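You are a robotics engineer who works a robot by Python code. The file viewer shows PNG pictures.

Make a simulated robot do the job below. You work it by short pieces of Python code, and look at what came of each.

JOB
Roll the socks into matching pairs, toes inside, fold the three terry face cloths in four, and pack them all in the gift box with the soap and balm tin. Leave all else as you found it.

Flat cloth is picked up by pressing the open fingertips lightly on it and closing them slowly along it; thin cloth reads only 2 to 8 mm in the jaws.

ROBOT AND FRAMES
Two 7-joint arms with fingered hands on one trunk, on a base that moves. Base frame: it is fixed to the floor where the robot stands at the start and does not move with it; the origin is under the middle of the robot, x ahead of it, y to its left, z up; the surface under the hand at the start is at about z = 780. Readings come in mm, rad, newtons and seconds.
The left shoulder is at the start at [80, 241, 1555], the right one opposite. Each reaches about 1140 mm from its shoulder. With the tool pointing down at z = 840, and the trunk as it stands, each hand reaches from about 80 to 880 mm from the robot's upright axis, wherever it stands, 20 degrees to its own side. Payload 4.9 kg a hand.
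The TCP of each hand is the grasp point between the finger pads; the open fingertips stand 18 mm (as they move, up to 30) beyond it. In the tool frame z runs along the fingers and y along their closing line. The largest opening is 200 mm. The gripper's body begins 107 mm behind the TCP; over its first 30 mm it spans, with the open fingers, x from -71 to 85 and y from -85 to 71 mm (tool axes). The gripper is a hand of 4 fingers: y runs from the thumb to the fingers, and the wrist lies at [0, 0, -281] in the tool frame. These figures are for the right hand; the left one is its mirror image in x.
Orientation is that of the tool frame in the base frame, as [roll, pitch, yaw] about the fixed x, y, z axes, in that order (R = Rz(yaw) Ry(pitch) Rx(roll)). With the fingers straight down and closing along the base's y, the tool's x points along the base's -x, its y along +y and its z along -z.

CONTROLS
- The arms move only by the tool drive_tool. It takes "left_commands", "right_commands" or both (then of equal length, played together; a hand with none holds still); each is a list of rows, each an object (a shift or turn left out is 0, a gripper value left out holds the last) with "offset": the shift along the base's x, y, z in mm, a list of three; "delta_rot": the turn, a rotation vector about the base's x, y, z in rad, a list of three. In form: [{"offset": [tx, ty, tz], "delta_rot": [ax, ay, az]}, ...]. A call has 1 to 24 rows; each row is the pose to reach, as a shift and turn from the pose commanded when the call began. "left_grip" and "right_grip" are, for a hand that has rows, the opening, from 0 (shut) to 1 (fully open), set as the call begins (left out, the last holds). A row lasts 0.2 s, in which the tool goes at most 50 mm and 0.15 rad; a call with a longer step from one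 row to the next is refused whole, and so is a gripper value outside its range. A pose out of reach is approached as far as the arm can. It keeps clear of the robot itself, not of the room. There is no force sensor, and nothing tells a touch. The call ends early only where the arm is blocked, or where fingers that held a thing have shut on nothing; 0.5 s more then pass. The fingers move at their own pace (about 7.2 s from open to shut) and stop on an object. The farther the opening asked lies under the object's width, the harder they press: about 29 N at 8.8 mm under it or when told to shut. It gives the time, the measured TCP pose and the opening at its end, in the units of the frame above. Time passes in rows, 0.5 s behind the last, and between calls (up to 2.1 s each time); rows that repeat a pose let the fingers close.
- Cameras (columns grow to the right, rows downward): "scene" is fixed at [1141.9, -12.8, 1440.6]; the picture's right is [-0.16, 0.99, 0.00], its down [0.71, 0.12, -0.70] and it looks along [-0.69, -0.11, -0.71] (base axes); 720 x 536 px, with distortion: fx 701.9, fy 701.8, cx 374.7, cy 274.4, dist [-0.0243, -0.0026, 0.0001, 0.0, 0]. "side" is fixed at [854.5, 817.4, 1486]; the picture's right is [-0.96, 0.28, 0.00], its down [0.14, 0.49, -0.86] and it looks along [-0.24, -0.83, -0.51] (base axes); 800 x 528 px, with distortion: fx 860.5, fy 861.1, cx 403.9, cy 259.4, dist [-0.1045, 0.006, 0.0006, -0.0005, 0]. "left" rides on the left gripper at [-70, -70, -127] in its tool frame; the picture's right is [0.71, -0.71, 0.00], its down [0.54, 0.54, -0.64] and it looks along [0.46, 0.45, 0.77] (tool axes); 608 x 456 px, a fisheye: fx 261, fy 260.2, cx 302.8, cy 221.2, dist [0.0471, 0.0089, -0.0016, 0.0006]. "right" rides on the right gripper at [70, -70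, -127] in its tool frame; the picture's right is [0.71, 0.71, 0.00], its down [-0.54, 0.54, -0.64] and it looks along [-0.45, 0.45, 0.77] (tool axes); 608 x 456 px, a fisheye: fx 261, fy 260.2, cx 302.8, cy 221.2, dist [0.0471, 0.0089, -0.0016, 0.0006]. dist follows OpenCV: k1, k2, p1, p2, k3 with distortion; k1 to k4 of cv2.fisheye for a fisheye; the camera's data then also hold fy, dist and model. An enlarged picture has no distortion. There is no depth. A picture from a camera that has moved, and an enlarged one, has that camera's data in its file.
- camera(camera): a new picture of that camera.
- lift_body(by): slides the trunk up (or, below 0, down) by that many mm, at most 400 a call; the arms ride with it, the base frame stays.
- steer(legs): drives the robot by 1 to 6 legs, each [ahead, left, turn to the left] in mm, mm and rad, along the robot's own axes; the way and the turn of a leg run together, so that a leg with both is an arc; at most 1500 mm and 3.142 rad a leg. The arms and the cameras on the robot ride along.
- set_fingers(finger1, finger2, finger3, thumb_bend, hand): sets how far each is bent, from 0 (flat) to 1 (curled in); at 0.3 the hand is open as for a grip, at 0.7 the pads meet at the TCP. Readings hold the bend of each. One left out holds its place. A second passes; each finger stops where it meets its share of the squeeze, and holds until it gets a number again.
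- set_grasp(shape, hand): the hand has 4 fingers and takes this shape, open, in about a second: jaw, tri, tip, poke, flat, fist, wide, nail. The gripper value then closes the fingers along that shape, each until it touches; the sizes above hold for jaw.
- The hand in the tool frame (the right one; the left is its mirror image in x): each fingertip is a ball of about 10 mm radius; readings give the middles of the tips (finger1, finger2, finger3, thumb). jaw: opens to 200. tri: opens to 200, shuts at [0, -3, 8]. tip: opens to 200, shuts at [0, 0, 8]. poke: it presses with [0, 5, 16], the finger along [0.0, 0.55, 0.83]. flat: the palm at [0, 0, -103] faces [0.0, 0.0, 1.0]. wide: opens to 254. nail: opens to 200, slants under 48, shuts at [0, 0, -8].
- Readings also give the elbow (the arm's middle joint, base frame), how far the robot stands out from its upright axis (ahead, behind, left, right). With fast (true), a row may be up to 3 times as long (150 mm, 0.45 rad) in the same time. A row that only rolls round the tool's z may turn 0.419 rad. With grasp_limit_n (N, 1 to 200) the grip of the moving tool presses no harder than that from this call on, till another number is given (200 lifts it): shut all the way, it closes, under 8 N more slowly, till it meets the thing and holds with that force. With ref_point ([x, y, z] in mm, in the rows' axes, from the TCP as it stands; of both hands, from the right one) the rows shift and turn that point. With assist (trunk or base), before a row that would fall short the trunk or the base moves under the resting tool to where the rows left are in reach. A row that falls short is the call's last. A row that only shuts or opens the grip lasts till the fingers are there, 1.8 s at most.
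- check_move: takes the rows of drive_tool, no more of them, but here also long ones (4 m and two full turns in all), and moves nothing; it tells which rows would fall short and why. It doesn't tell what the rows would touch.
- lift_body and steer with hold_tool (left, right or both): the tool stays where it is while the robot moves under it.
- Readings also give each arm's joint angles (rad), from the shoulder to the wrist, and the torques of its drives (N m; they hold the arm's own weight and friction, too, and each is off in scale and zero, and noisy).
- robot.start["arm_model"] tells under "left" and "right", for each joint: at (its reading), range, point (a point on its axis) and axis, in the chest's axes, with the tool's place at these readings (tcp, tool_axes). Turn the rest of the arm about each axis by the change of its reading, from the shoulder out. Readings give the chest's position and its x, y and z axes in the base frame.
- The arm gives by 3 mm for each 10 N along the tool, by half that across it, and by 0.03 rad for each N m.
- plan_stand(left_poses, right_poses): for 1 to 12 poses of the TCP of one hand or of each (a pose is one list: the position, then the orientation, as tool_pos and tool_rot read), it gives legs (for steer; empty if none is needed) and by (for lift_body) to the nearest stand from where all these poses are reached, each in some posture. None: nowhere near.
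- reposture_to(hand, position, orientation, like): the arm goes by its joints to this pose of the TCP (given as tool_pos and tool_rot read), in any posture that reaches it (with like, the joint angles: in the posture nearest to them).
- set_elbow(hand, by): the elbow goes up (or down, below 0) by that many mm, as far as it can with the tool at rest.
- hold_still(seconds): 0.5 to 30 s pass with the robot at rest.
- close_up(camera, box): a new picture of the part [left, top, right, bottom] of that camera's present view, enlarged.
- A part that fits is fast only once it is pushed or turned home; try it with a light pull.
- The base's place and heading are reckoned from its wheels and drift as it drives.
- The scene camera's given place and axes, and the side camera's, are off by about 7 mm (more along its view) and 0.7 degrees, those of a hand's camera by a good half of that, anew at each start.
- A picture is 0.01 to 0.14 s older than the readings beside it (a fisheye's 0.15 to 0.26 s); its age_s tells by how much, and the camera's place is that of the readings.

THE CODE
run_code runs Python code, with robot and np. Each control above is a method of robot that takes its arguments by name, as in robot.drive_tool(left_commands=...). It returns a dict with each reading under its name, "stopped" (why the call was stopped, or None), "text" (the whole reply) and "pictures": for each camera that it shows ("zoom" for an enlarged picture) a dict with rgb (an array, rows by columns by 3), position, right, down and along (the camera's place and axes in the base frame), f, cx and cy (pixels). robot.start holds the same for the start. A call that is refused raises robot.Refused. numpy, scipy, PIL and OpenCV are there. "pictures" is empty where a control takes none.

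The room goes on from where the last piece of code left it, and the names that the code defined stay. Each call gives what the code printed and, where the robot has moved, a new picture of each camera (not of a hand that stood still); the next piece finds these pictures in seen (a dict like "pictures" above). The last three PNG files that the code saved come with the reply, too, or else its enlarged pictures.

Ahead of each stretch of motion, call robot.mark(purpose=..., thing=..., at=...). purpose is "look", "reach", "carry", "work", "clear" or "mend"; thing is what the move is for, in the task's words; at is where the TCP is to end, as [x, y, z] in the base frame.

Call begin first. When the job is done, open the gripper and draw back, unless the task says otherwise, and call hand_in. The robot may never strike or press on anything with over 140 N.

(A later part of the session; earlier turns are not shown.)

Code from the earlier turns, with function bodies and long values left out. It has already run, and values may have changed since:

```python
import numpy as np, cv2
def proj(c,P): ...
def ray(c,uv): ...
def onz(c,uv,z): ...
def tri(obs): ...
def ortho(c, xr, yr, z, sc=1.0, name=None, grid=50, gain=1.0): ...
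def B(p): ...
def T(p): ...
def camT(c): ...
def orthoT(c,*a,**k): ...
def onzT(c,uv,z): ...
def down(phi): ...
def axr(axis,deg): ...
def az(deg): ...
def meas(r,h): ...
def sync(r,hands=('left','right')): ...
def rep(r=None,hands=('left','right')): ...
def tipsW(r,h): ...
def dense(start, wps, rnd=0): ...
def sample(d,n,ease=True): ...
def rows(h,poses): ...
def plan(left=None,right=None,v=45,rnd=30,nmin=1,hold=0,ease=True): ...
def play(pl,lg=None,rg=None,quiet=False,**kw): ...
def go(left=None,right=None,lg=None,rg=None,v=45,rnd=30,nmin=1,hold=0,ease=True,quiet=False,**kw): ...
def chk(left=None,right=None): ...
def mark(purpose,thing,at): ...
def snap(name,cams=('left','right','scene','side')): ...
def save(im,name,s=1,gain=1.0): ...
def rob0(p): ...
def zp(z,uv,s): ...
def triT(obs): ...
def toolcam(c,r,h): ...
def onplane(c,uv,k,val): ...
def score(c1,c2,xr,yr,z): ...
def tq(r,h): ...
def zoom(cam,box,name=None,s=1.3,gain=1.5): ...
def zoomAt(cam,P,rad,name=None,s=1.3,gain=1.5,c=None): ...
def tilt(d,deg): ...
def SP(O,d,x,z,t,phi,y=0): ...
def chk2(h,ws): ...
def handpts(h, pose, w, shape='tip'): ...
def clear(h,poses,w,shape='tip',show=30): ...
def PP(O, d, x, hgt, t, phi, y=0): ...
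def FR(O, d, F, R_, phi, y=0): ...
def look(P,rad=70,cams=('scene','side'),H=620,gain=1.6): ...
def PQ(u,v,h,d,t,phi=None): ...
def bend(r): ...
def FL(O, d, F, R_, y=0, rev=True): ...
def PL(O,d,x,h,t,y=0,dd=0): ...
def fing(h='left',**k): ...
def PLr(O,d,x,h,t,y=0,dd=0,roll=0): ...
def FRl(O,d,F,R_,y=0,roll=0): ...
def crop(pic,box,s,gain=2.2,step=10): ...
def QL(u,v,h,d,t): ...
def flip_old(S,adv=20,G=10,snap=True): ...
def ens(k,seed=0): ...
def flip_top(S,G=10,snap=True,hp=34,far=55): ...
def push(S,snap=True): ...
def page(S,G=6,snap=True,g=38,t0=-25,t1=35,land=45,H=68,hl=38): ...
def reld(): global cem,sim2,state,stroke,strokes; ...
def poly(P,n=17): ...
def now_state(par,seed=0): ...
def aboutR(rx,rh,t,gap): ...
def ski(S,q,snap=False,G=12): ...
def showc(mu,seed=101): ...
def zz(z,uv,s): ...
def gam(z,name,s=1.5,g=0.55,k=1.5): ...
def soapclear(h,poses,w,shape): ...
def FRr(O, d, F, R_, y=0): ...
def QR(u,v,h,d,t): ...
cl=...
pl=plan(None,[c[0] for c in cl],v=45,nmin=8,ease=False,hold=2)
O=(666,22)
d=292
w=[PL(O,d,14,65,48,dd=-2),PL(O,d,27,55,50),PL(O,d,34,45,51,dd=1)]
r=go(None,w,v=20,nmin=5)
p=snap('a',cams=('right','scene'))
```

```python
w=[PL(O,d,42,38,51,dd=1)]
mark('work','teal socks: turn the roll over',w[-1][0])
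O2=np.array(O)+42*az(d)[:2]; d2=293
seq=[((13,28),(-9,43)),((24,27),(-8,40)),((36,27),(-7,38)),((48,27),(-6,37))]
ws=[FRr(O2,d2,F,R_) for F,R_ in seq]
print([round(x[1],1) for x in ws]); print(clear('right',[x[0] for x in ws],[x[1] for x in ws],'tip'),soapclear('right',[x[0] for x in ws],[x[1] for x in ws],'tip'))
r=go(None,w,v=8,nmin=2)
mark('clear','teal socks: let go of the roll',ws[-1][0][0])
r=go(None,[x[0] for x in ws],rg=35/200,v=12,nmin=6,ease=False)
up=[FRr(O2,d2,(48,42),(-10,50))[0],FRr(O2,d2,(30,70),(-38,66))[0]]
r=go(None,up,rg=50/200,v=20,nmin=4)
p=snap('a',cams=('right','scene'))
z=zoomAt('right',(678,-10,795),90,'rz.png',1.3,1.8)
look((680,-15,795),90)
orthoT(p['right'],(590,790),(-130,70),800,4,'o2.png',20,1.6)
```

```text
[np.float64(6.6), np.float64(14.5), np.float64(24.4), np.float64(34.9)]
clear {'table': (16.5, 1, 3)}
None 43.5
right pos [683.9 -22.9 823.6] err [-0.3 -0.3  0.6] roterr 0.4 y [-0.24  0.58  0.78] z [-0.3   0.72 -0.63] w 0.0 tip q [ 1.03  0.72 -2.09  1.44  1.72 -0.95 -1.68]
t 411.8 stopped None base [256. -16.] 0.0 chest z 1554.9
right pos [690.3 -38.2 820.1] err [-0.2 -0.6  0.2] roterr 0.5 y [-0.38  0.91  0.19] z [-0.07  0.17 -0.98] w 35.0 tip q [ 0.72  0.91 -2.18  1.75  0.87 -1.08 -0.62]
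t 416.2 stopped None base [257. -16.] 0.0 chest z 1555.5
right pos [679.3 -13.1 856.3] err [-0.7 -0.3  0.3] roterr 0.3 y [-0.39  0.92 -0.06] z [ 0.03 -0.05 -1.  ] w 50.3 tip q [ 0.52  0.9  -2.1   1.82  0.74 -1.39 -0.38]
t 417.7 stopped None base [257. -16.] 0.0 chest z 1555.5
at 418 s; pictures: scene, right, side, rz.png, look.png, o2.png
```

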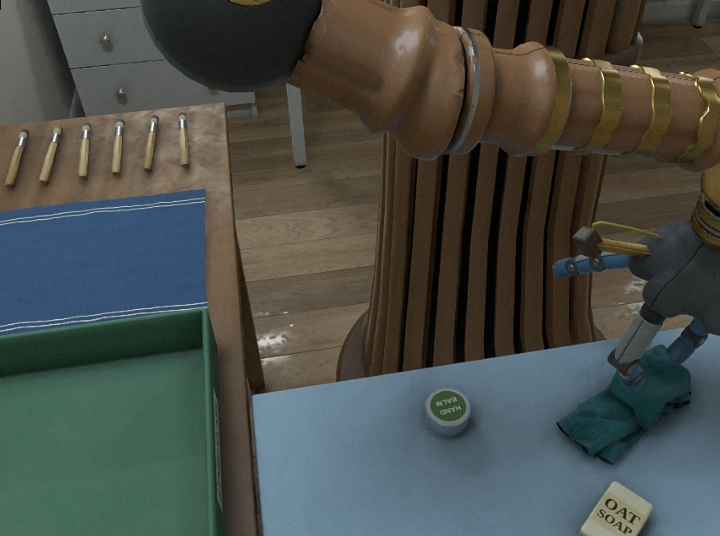

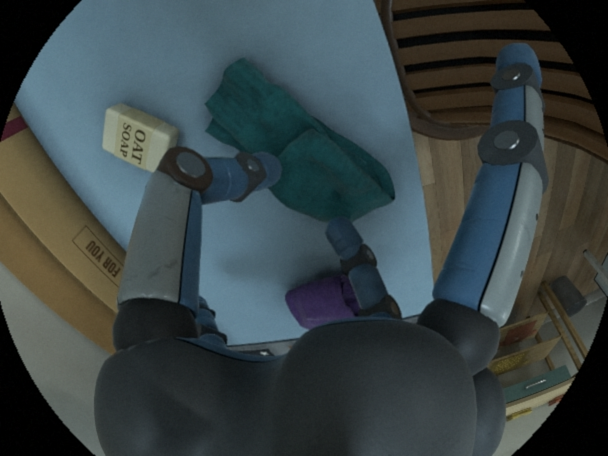

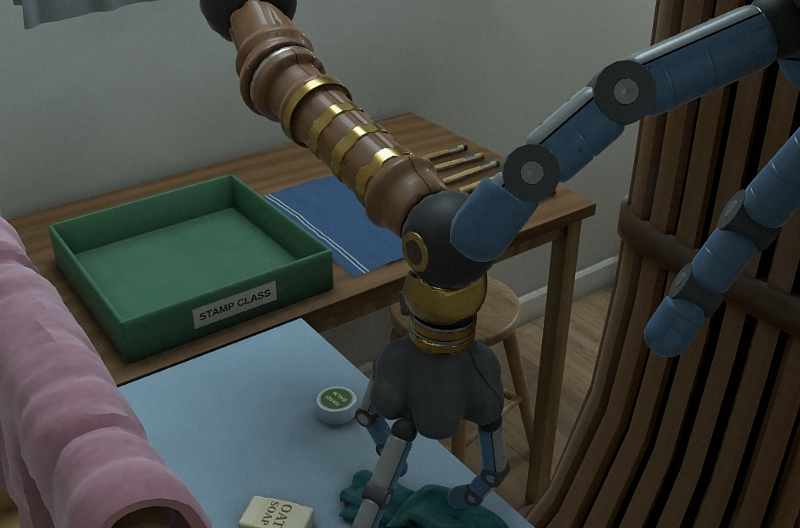

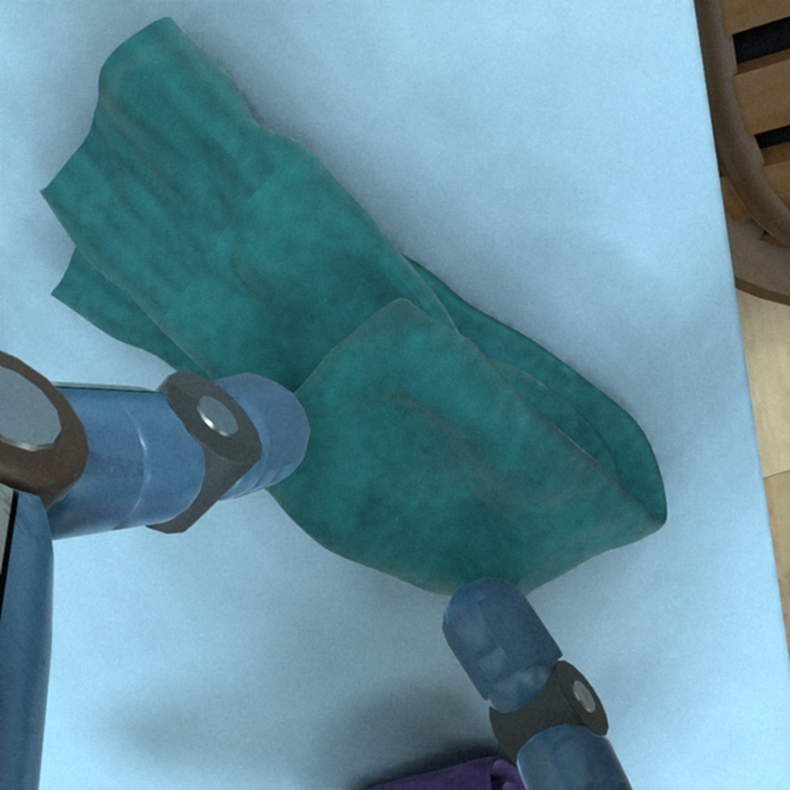

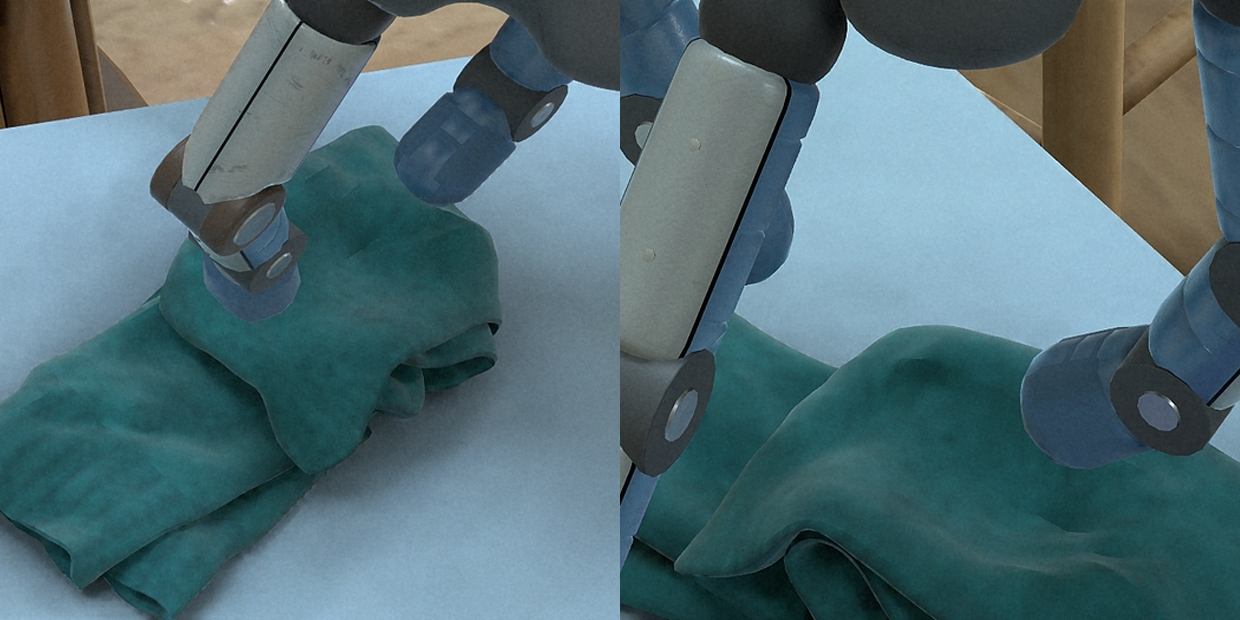

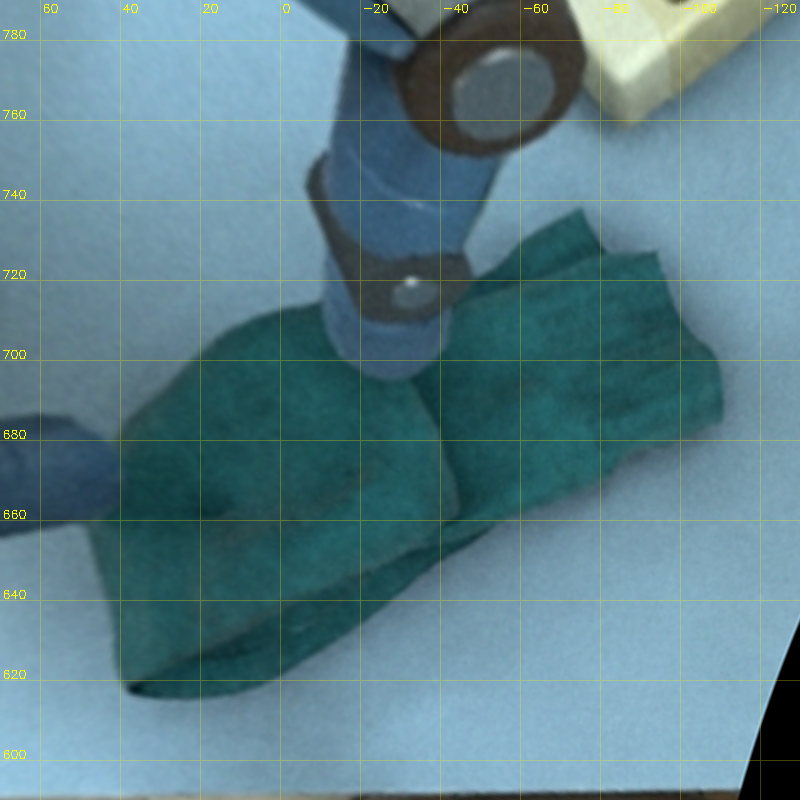

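```python
O=(661,43); d=288
s0=FRr(O,d,(51,56),(-18,42)); s1=FRr(O,d,(50,31),(-17,10.6))
cl=[FRr(O,d,(49,30.5),(-7,10.8)),FRr(O,d,(48,30),(3,11.2)),FRr(O,d,(46.5,29),(13,12.6)),FRr(O,d,(45,28),(24,15.5))]
print([round(x[1],1) for x in [s0,s1]+cl])
P_=[x[0] for x in [s0,s1]+cl]; W_=[x[1] for x in [s0,s1]+cl]
print(clear('right',P_,W_,'tip'), soapclear('right',P_,W_,'tip'))
mark('reach','teal socks: the roll',s1[0][0])
r=go(None,[s0[0],s1[0]],v=22,nmin=5)
print(tipsW(r,'right'))
p=snap('a',cams=('right',))
z=zoomAt('right',(670,15,795),80,'rz.png',1.3,1.8)
look((675,10,795),80)
```

```text
[np.float64(50.4), np.float64(50.0), np.float64(39.4), np.float64(28.8), np.float64(17.3), np.float64(4.4)]
clear {'purple': (26.2, 1, 1), 'table': (0.1, 1, 1)}
None 113.0
right pos [664.6  29.  808.7] err [-0.8 -0.5  0.2] roterr 0.4 y [-0.29  0.91 -0.29] z [ 0.08 -0.27 -0.96] w 50.3 tip q [ 0.21  0.79 -1.98  1.56  0.68 -1.56 -0.22]
t 419.2 stopped None base [256. -16.] 0.0 chest z 1555.5
[[524.1 -11.7 823.1]
 [654.7  58.4 791.3]
 [800.6  76.7 818.9]
 [675.3  -4.9 810.7]]
at 419 s; pictures: scene, right, side, rz.png, look.png
```

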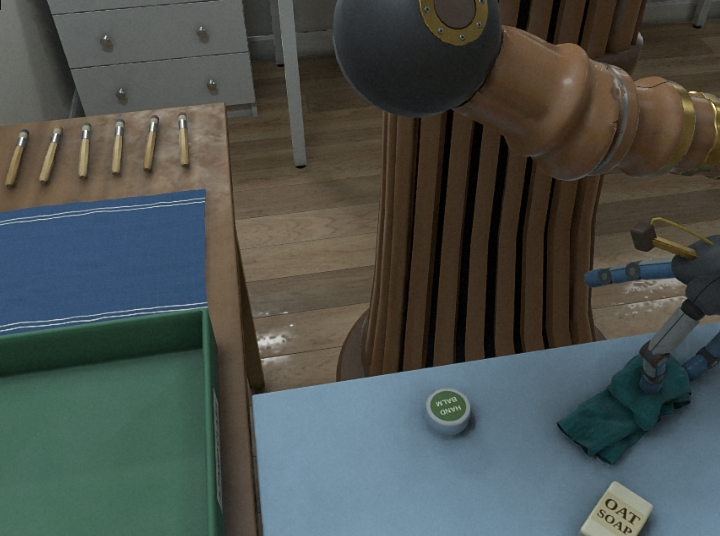

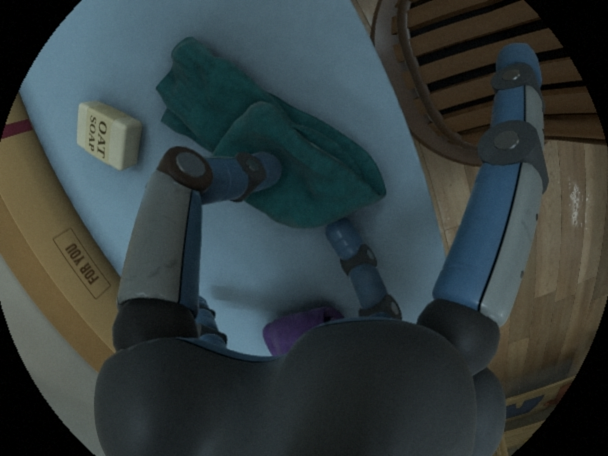

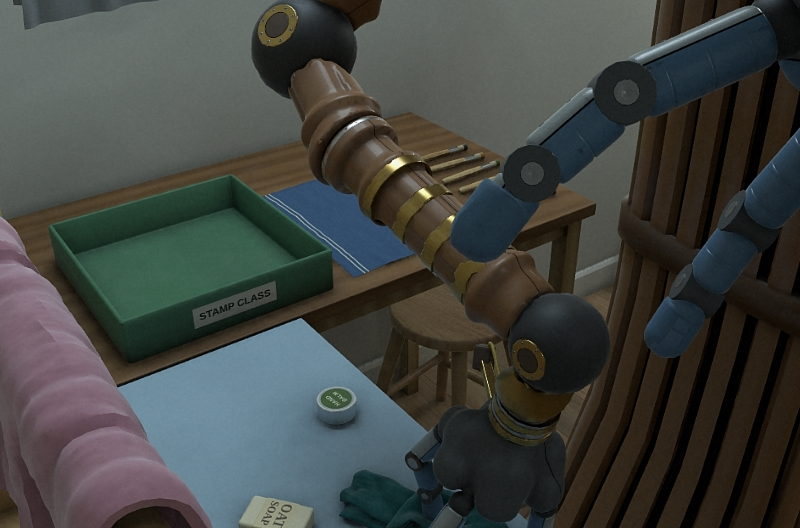

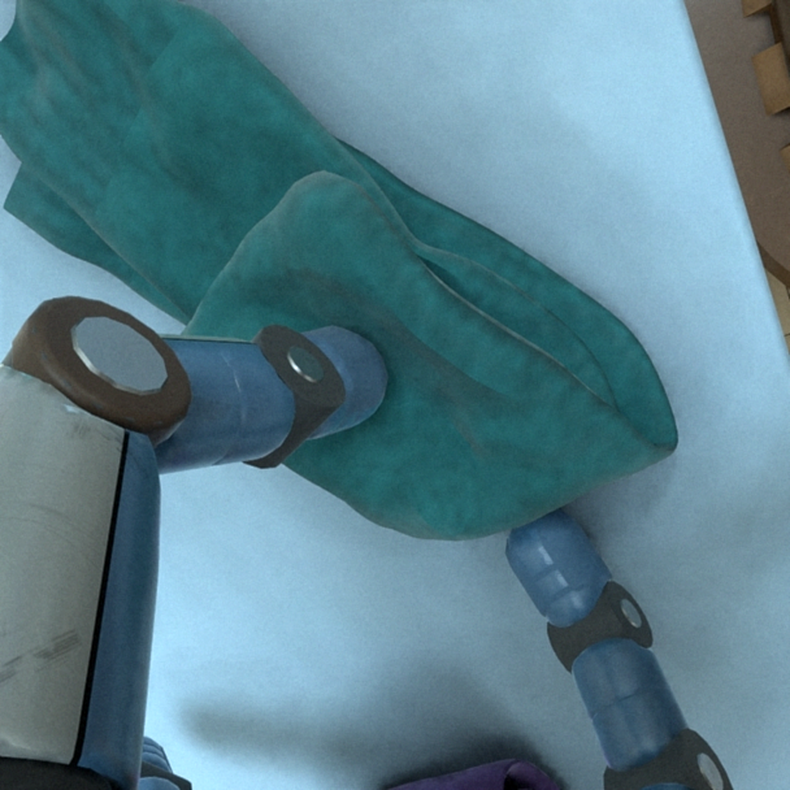

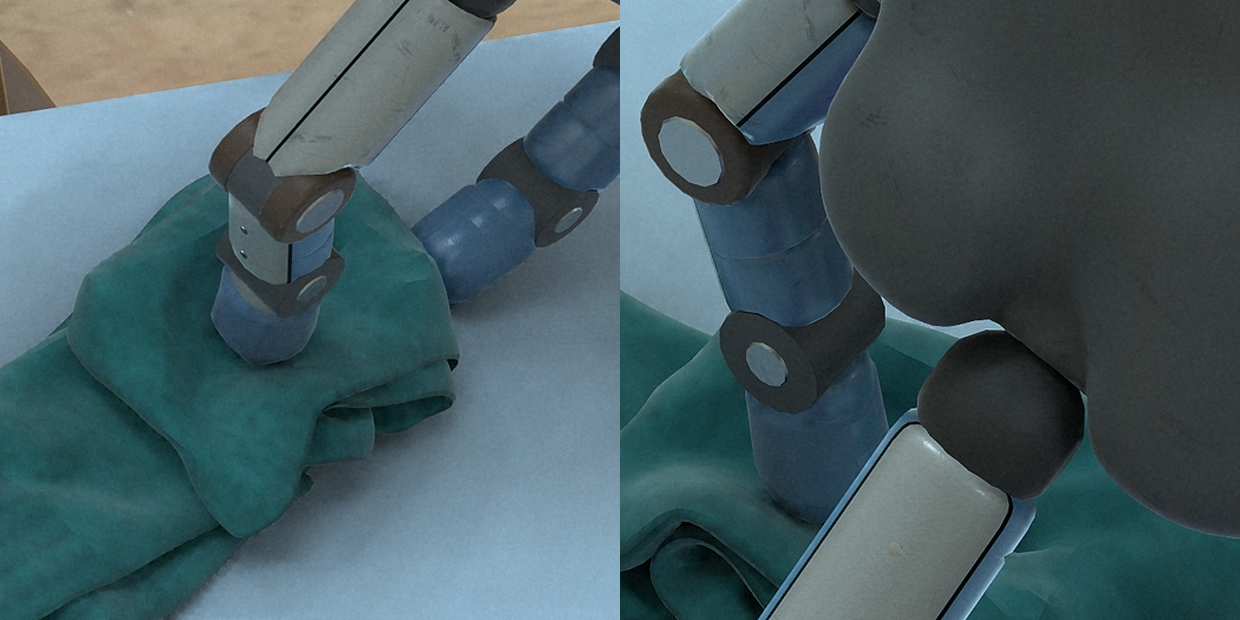

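```python
mark('work','teal socks: scoop the roll',cl[-1][0][0])
pl=plan(None,[c[0] for c in cl],v=45,nmin=9,ease=False,hold=2)
r=play(pl,rg=0,grasp_limit_n=10)
print(tipsW(r,'right'))
p=snap('a',cams=('right',))
z=zoomAt('right',(672,5,795),80,'rz0.png',1.3,1.8)
look((675,5,795),80)
```

```text
right pos [669.5  14.5 809.1] err [-0.9  0.4  0.5] roterr 0.3 y [-0.26  0.82 -0.51] z [ 0.15 -0.49 -0.86] w 0.0 tip q [ 0.02  0.79 -1.94  1.42  0.7  -1.72 -0.17]
t 421.9 stopped None base [256. -16.] 0.0 chest z 1554.1
[[ 5.426e+02 -2.500e+01  8.115e+02]
 [ 6.677e+02  1.850e+01  7.933e+02]
 [ 7.931e+02  5.510e+01  8.105e+02]
 [ 6.738e+02 -1.000e-01  8.062e+02]]
at 422 s; pictures: scene, right, side, rz0.png, look.png
```

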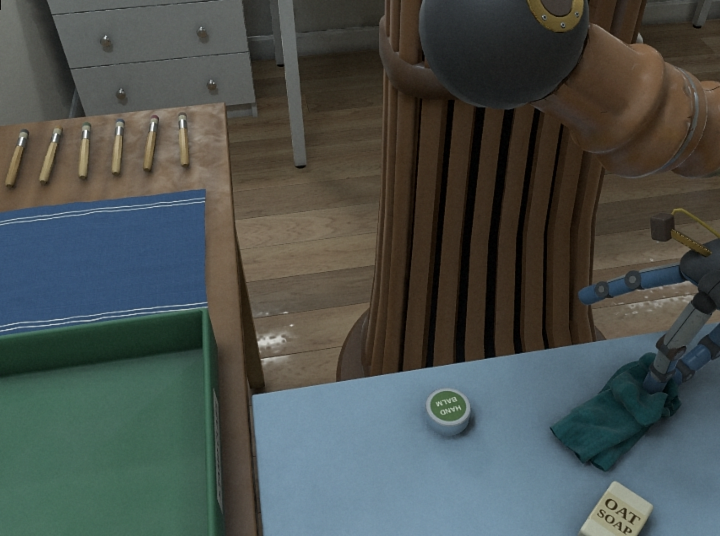

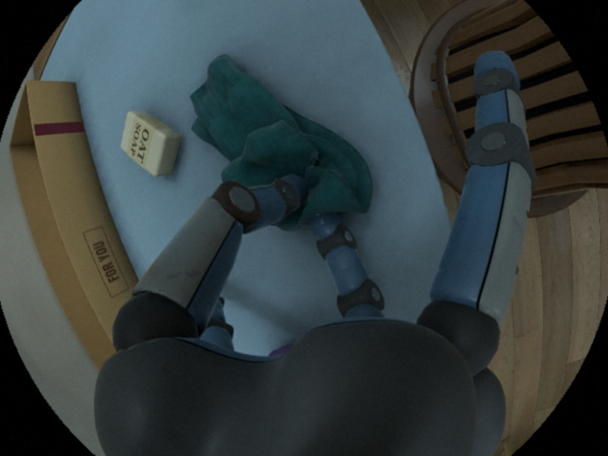

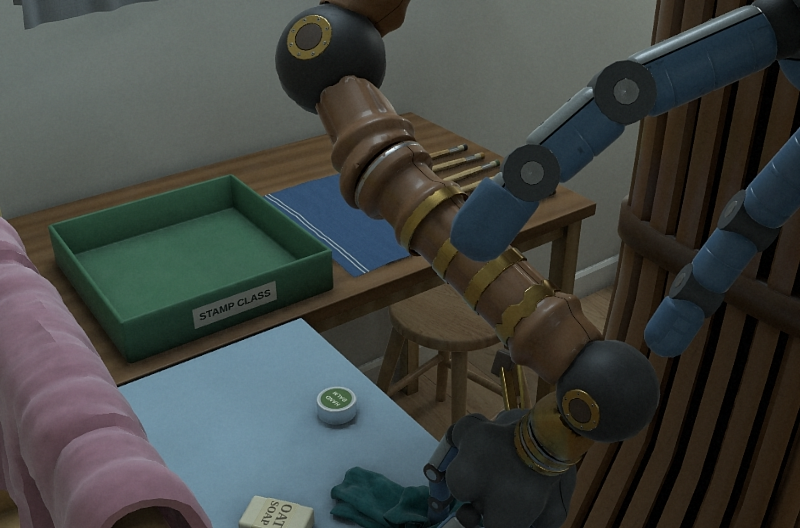

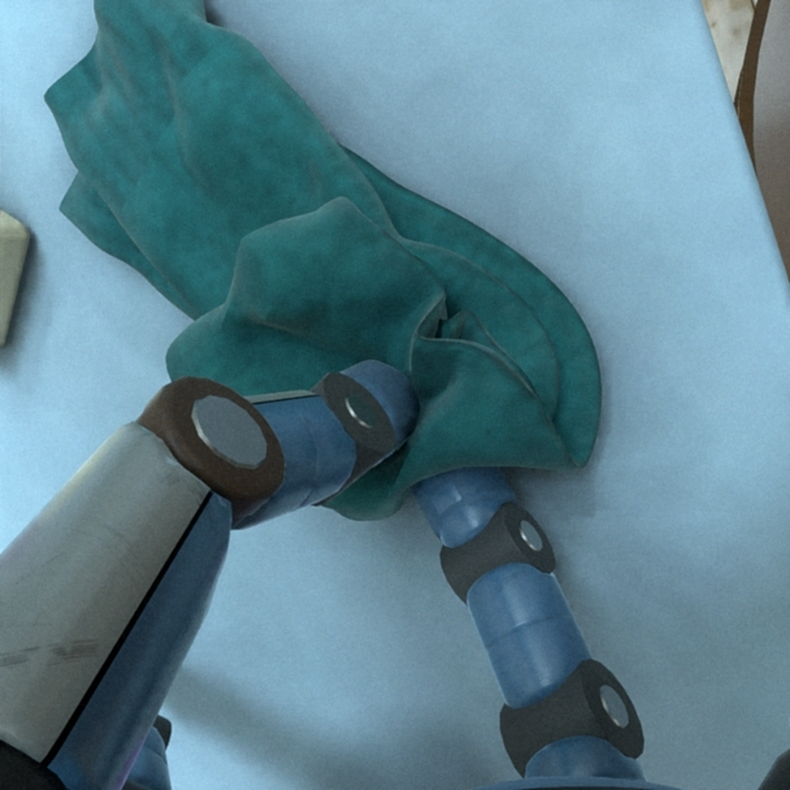

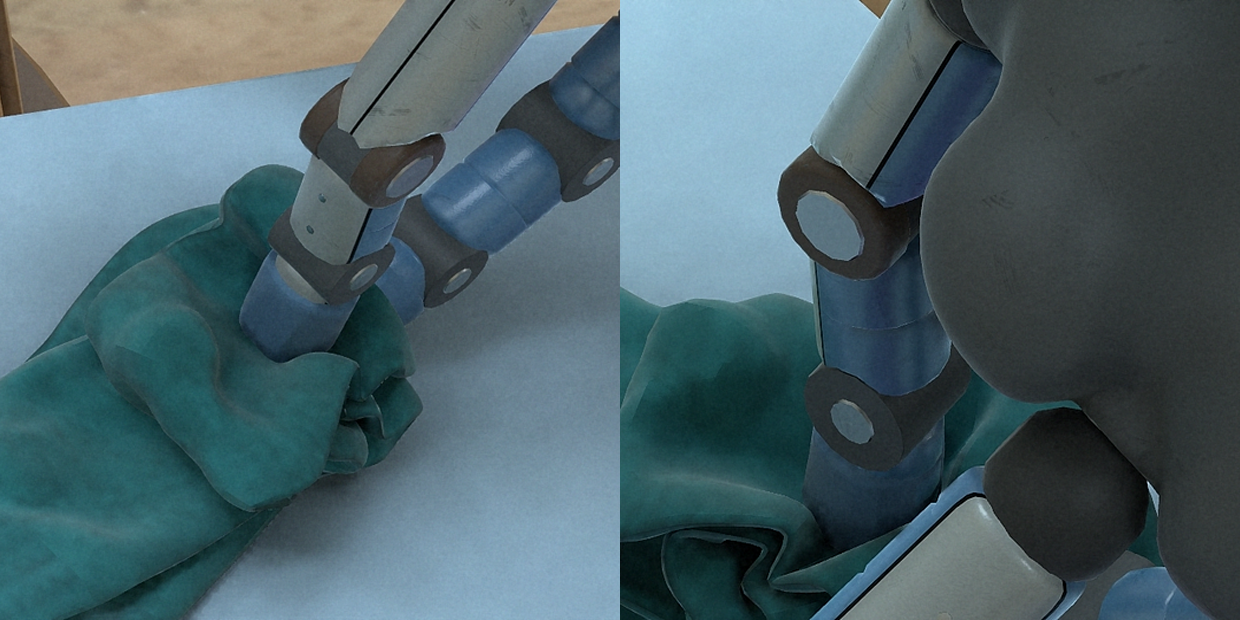

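```python
w=[QR(670,11,36,289,-15),QR(668,15,56,290,8),QR(668,14,68,292,29),QR(671,7,70,293,44)]
print(clear('right',w,0,'tip'), soapclear('right',w,0,'tip'))
mark('work','teal socks: last turn of the roll',w[-1][0])
r=go(None,w,v=25,nmin=8)
p=snap('a',cams=('right','scene'))
z=zoomAt('right',(680,-15,815),100,'rz.png',1.3,1.8)
look((685,-20,810),100)
orthoT(p['right'],(590,830),(-180,100),788,3,'o2.png',20,1.6)
```

```text
clear {'table': (22.9, 0, 1)}
None 68.5
right pos [672.7   1.7 855.7] err [-0.5 -0.2 -0.1] roterr 0.3 y [-0.28  0.66  0.7 ] z [-0.27  0.64 -0.72] w 0.0 tip q [ 0.96  0.83 -2.15  1.64  1.53 -0.83 -1.34]
t 426.0 stopped None base [256. -16.] 0.0 chest z 1555.0
at 426 s; pictures: scene, right, side, rz.png, look.png, o2.png
```

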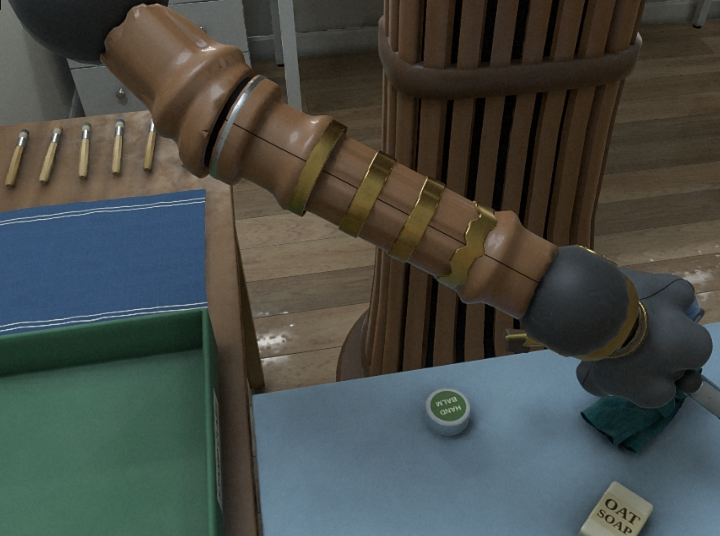

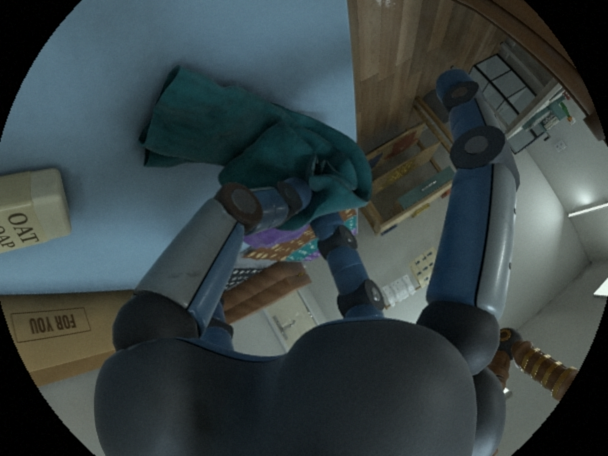

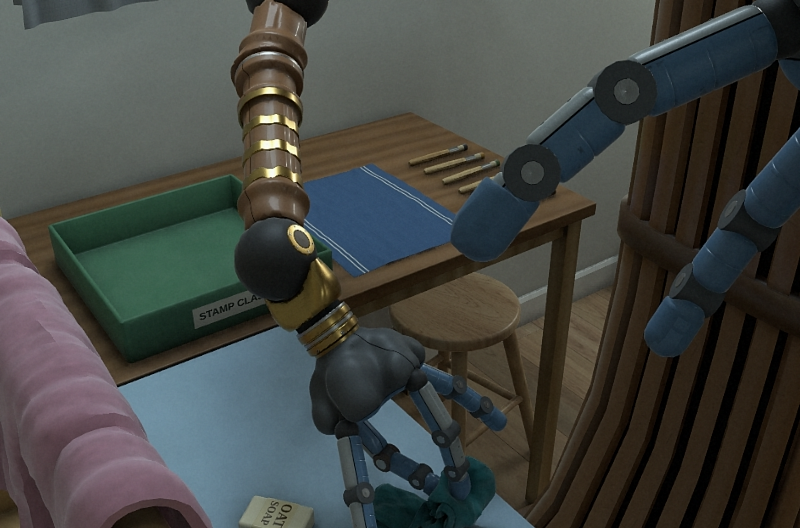

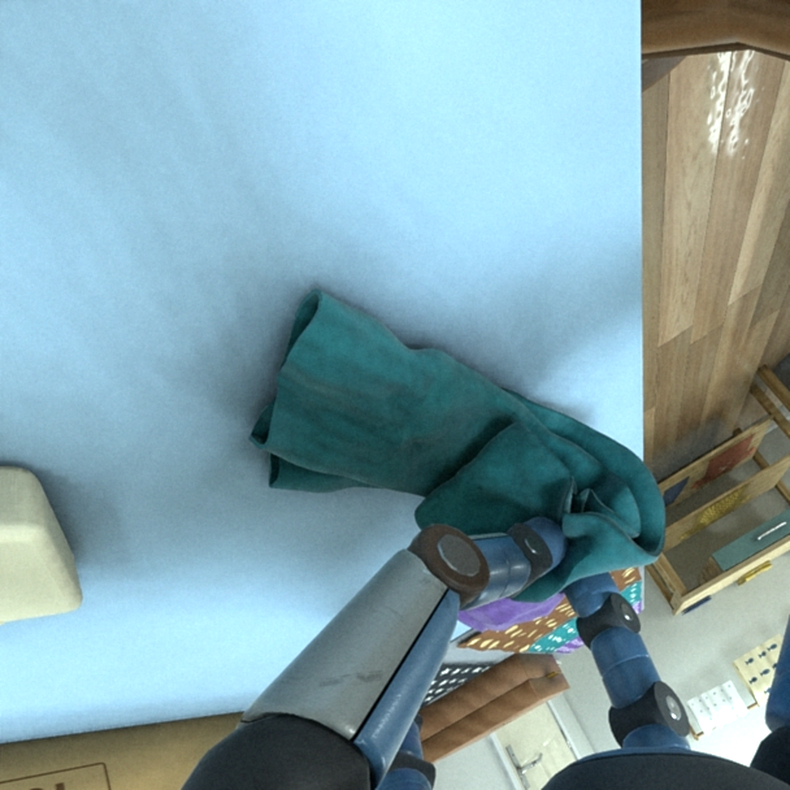

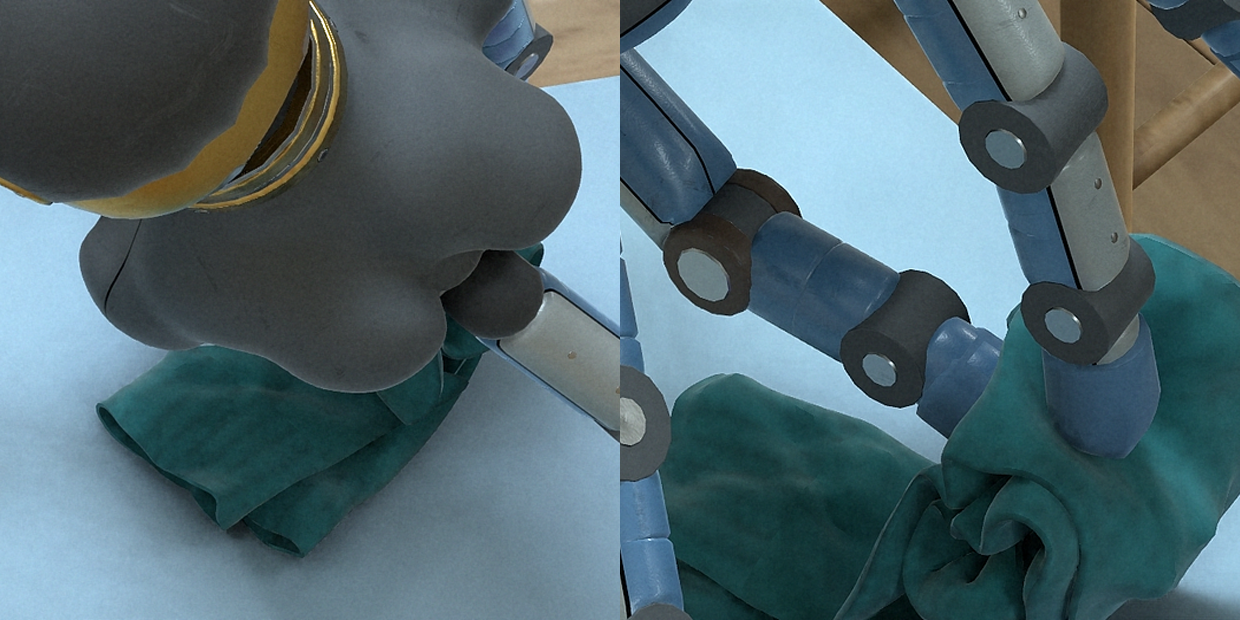

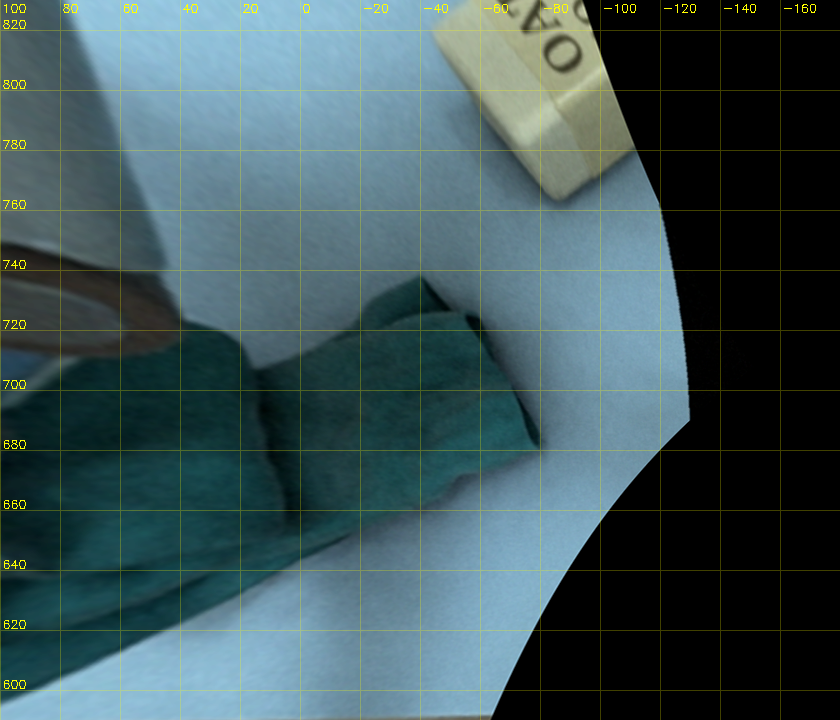

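```python
O=(671,7); d=294
w=[PL(O,d,12,64,47),PL(O,d,28,58,49),PL(O,d,44,53,50)]
print(clear('right',w+[PL(O,d,62,45,51)],0,'tip'), soapclear('right',w+[PL(O,d,62,45,51)],0,'tip'))
mark('work','teal socks: last turn of the roll',w[-1][0])
r=go(None,w,v=15,nmin=5)
p=snap('a',cams=('right','scene'))
z=zoomAt('right',(685,-25,805),90,'rz.png',1.3,1.8)
look((690,-25,805),80)
orthoT(p['right'],(590,830),(-180,100),788,3,'o2.png',20,1.6)
```

```text
clear {'table': (21.8, 3, 3)}
None 31.3
right pos [690.6 -39.5 838.9] err [-0.8 -0.7  0.8] roterr 0.4 y [-0.26  0.58  0.77] z [-0.31  0.7  -0.64] w 0.0 tip q [ 1.02  0.78 -2.1   1.47  1.75 -0.95 -1.66]
t 427.5 stopped None base [257. -16.] 0.0 chest z 1555.0
at 427 s; pictures: scene, right, side, rz.png, look.png, o2.png
```

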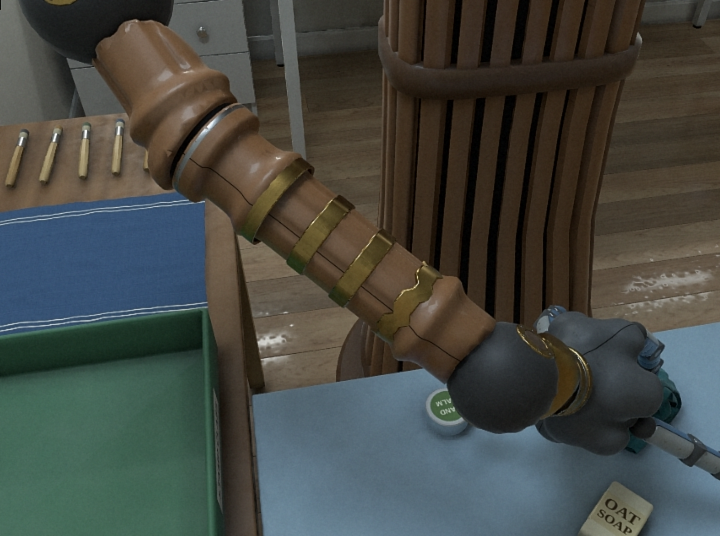

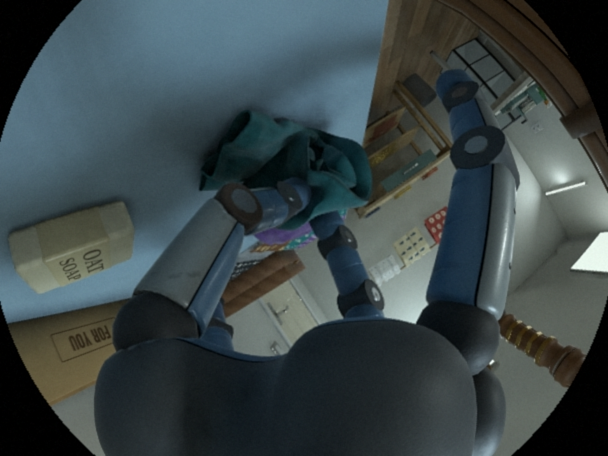

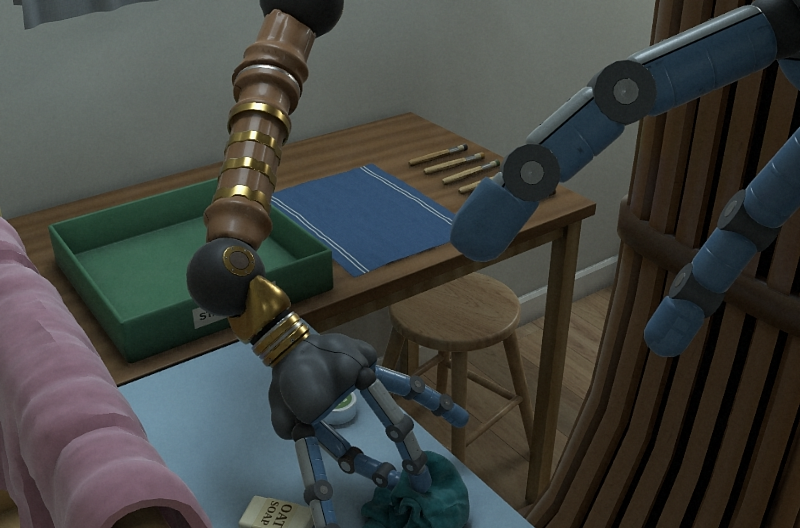

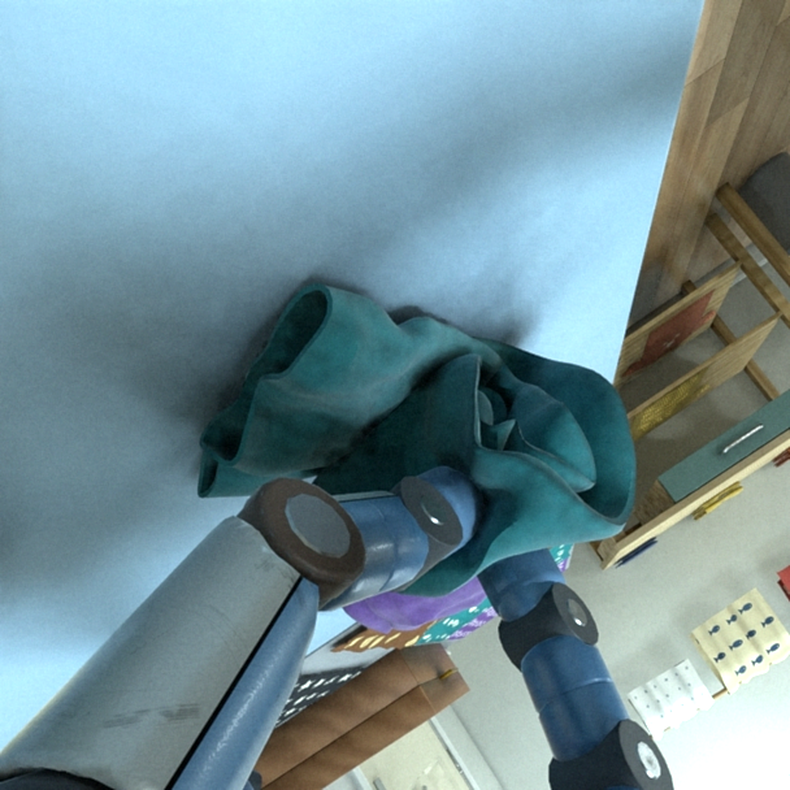

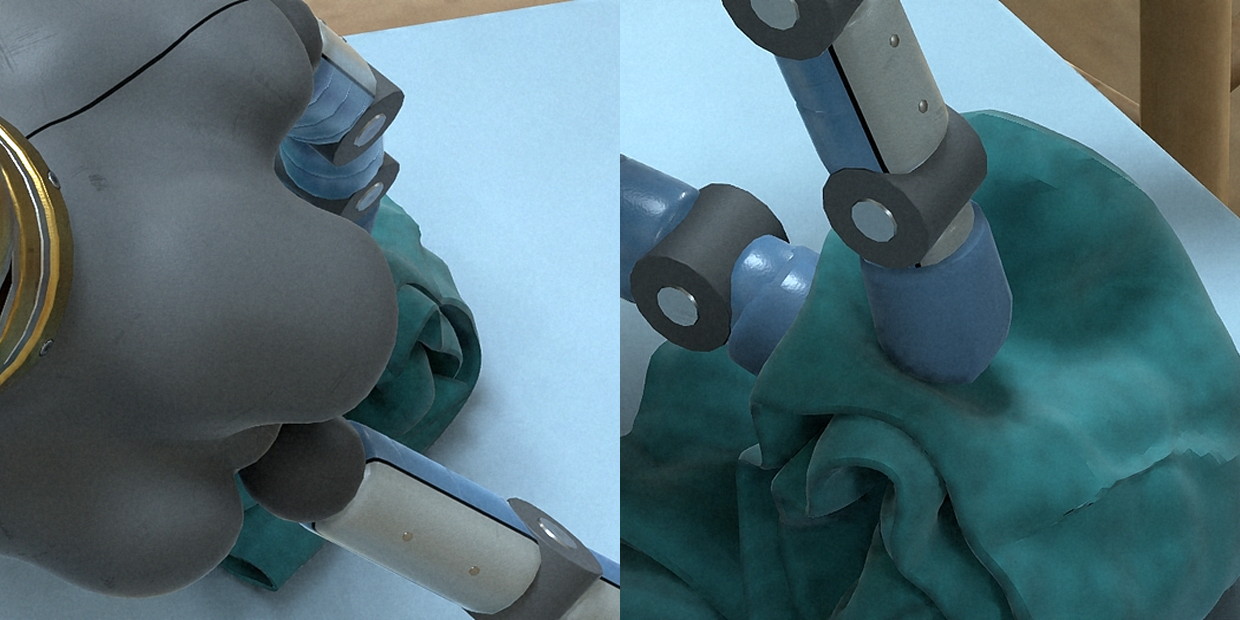

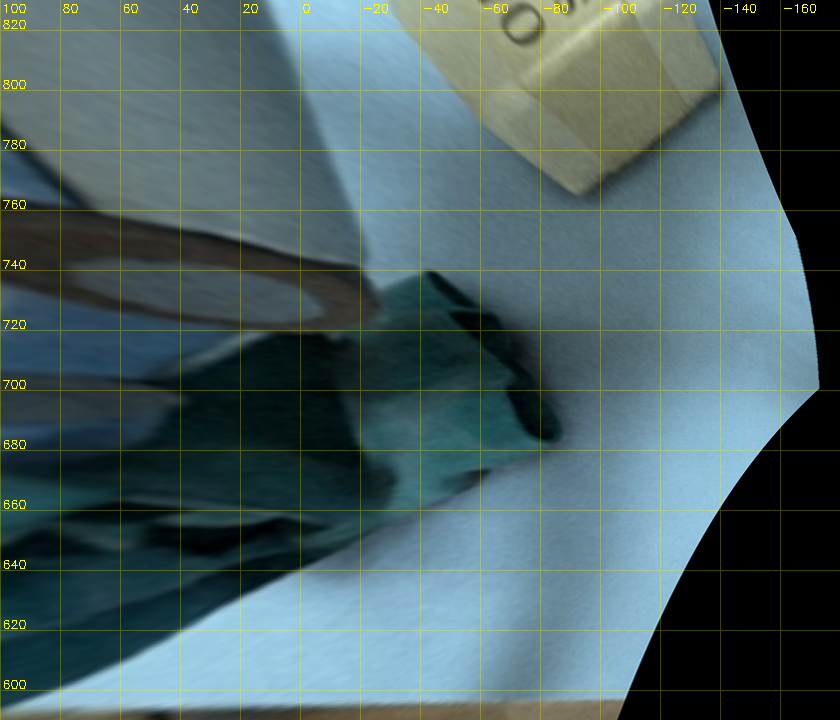

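```python
w=[PL(O,d,56,49,51),PL(O,d,66,44,51)]
O2=np.array(O)+66*az(d)[:2]; d2=294
seq=[((14,34),(-7,50)),((28,32),(-4,48)),((44,30),(-1,45)),((60,28),(2,43))]
ws=[FRr(O2,d2,F,R_) for F,R_ in seq]
up=[FRr(O2,d2,(62,44),(0,56))[0],FRr(O2,d2,(50,85),(-20,85))[0]]
print([round(x[1],1) for x in ws]); print(clear('right',[x[0] for x in ws],[x[1] for x in ws],'tip'),[soapclear('right',[x[0]],[x[1]],'tip') for x in ws],soapclear('right',w,0,'tip'),soapclear('right',up,45,'tip'))
```

```text
[np.float64(6.4), np.float64(15.8), np.float64(27.4), np.float64(39.9)]
clear {'table': (17.5, 3, 3)}
None [34.6, 35.7, 34.5, 33.9] 31.1 37.4
at 427 s; pictures: none, as the robot has not moved
```

```python
mark('work','teal socks: land the roll on its cuffs',w[-1][0])
r=go(None,w,v=12,nmin=3)
mark('clear','teal socks: let go of the roll',ws[-1][0][0])
r=go(None,[x[0] for x in ws],rg=40/200,v=12,nmin=7,ease=False)
r=go(None,up,rg=52/200,v=22,nmin=4)
p=snap('a',cams=('right','scene'))
z=zoomAt('right',(690,-40,800),90,'rz.png',1.3,1.8)
look((690,-40,800),80)
orthoT(p['right'],(590,790),(-130,70),805,4,'o2.png',20,1.6)
```

```text
right pos [699.7 -58.9 829.5] err [-0.7  0.   0.5] roterr 0.2 y [-0.25  0.57  0.78] z [-0.32  0.71 -0.63] w 0.0 tip q [ 1.03  0.77 -2.08  1.41  1.78 -1.   -1.74]
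t 428.5 stopped None base [257. -16.] 0.0 chest z 1555.0
right pos [711.1 -83.5 823.4] err [-0.2 -0.1  0.2] roterr 0.0 y [-0.39  0.88  0.25] z [-0.1   0.23 -0.97] w 39.8 tip q [ 0.8   1.   -2.22  1.74  1.01 -0.96 -0.78]
t 432.5 stopped None base [257. -16.] 0.0 chest z 1554.2
right pos [703.9 -67.  873.4] err [-0.1  0.   0.4] roterr 0.4 y [-0.4   0.91  0.01] z [ 0.    0.01 -1.  ] w 49.8 tip q [ 0.65  1.03 -2.16  1.89  0.83 -1.26 -0.46]
t 434.1 stopped None base [257. -16.] 0.0 chest z 1554.2
at 434 s; pictures: scene, right, side, rz.png, look.png, o2.png
```

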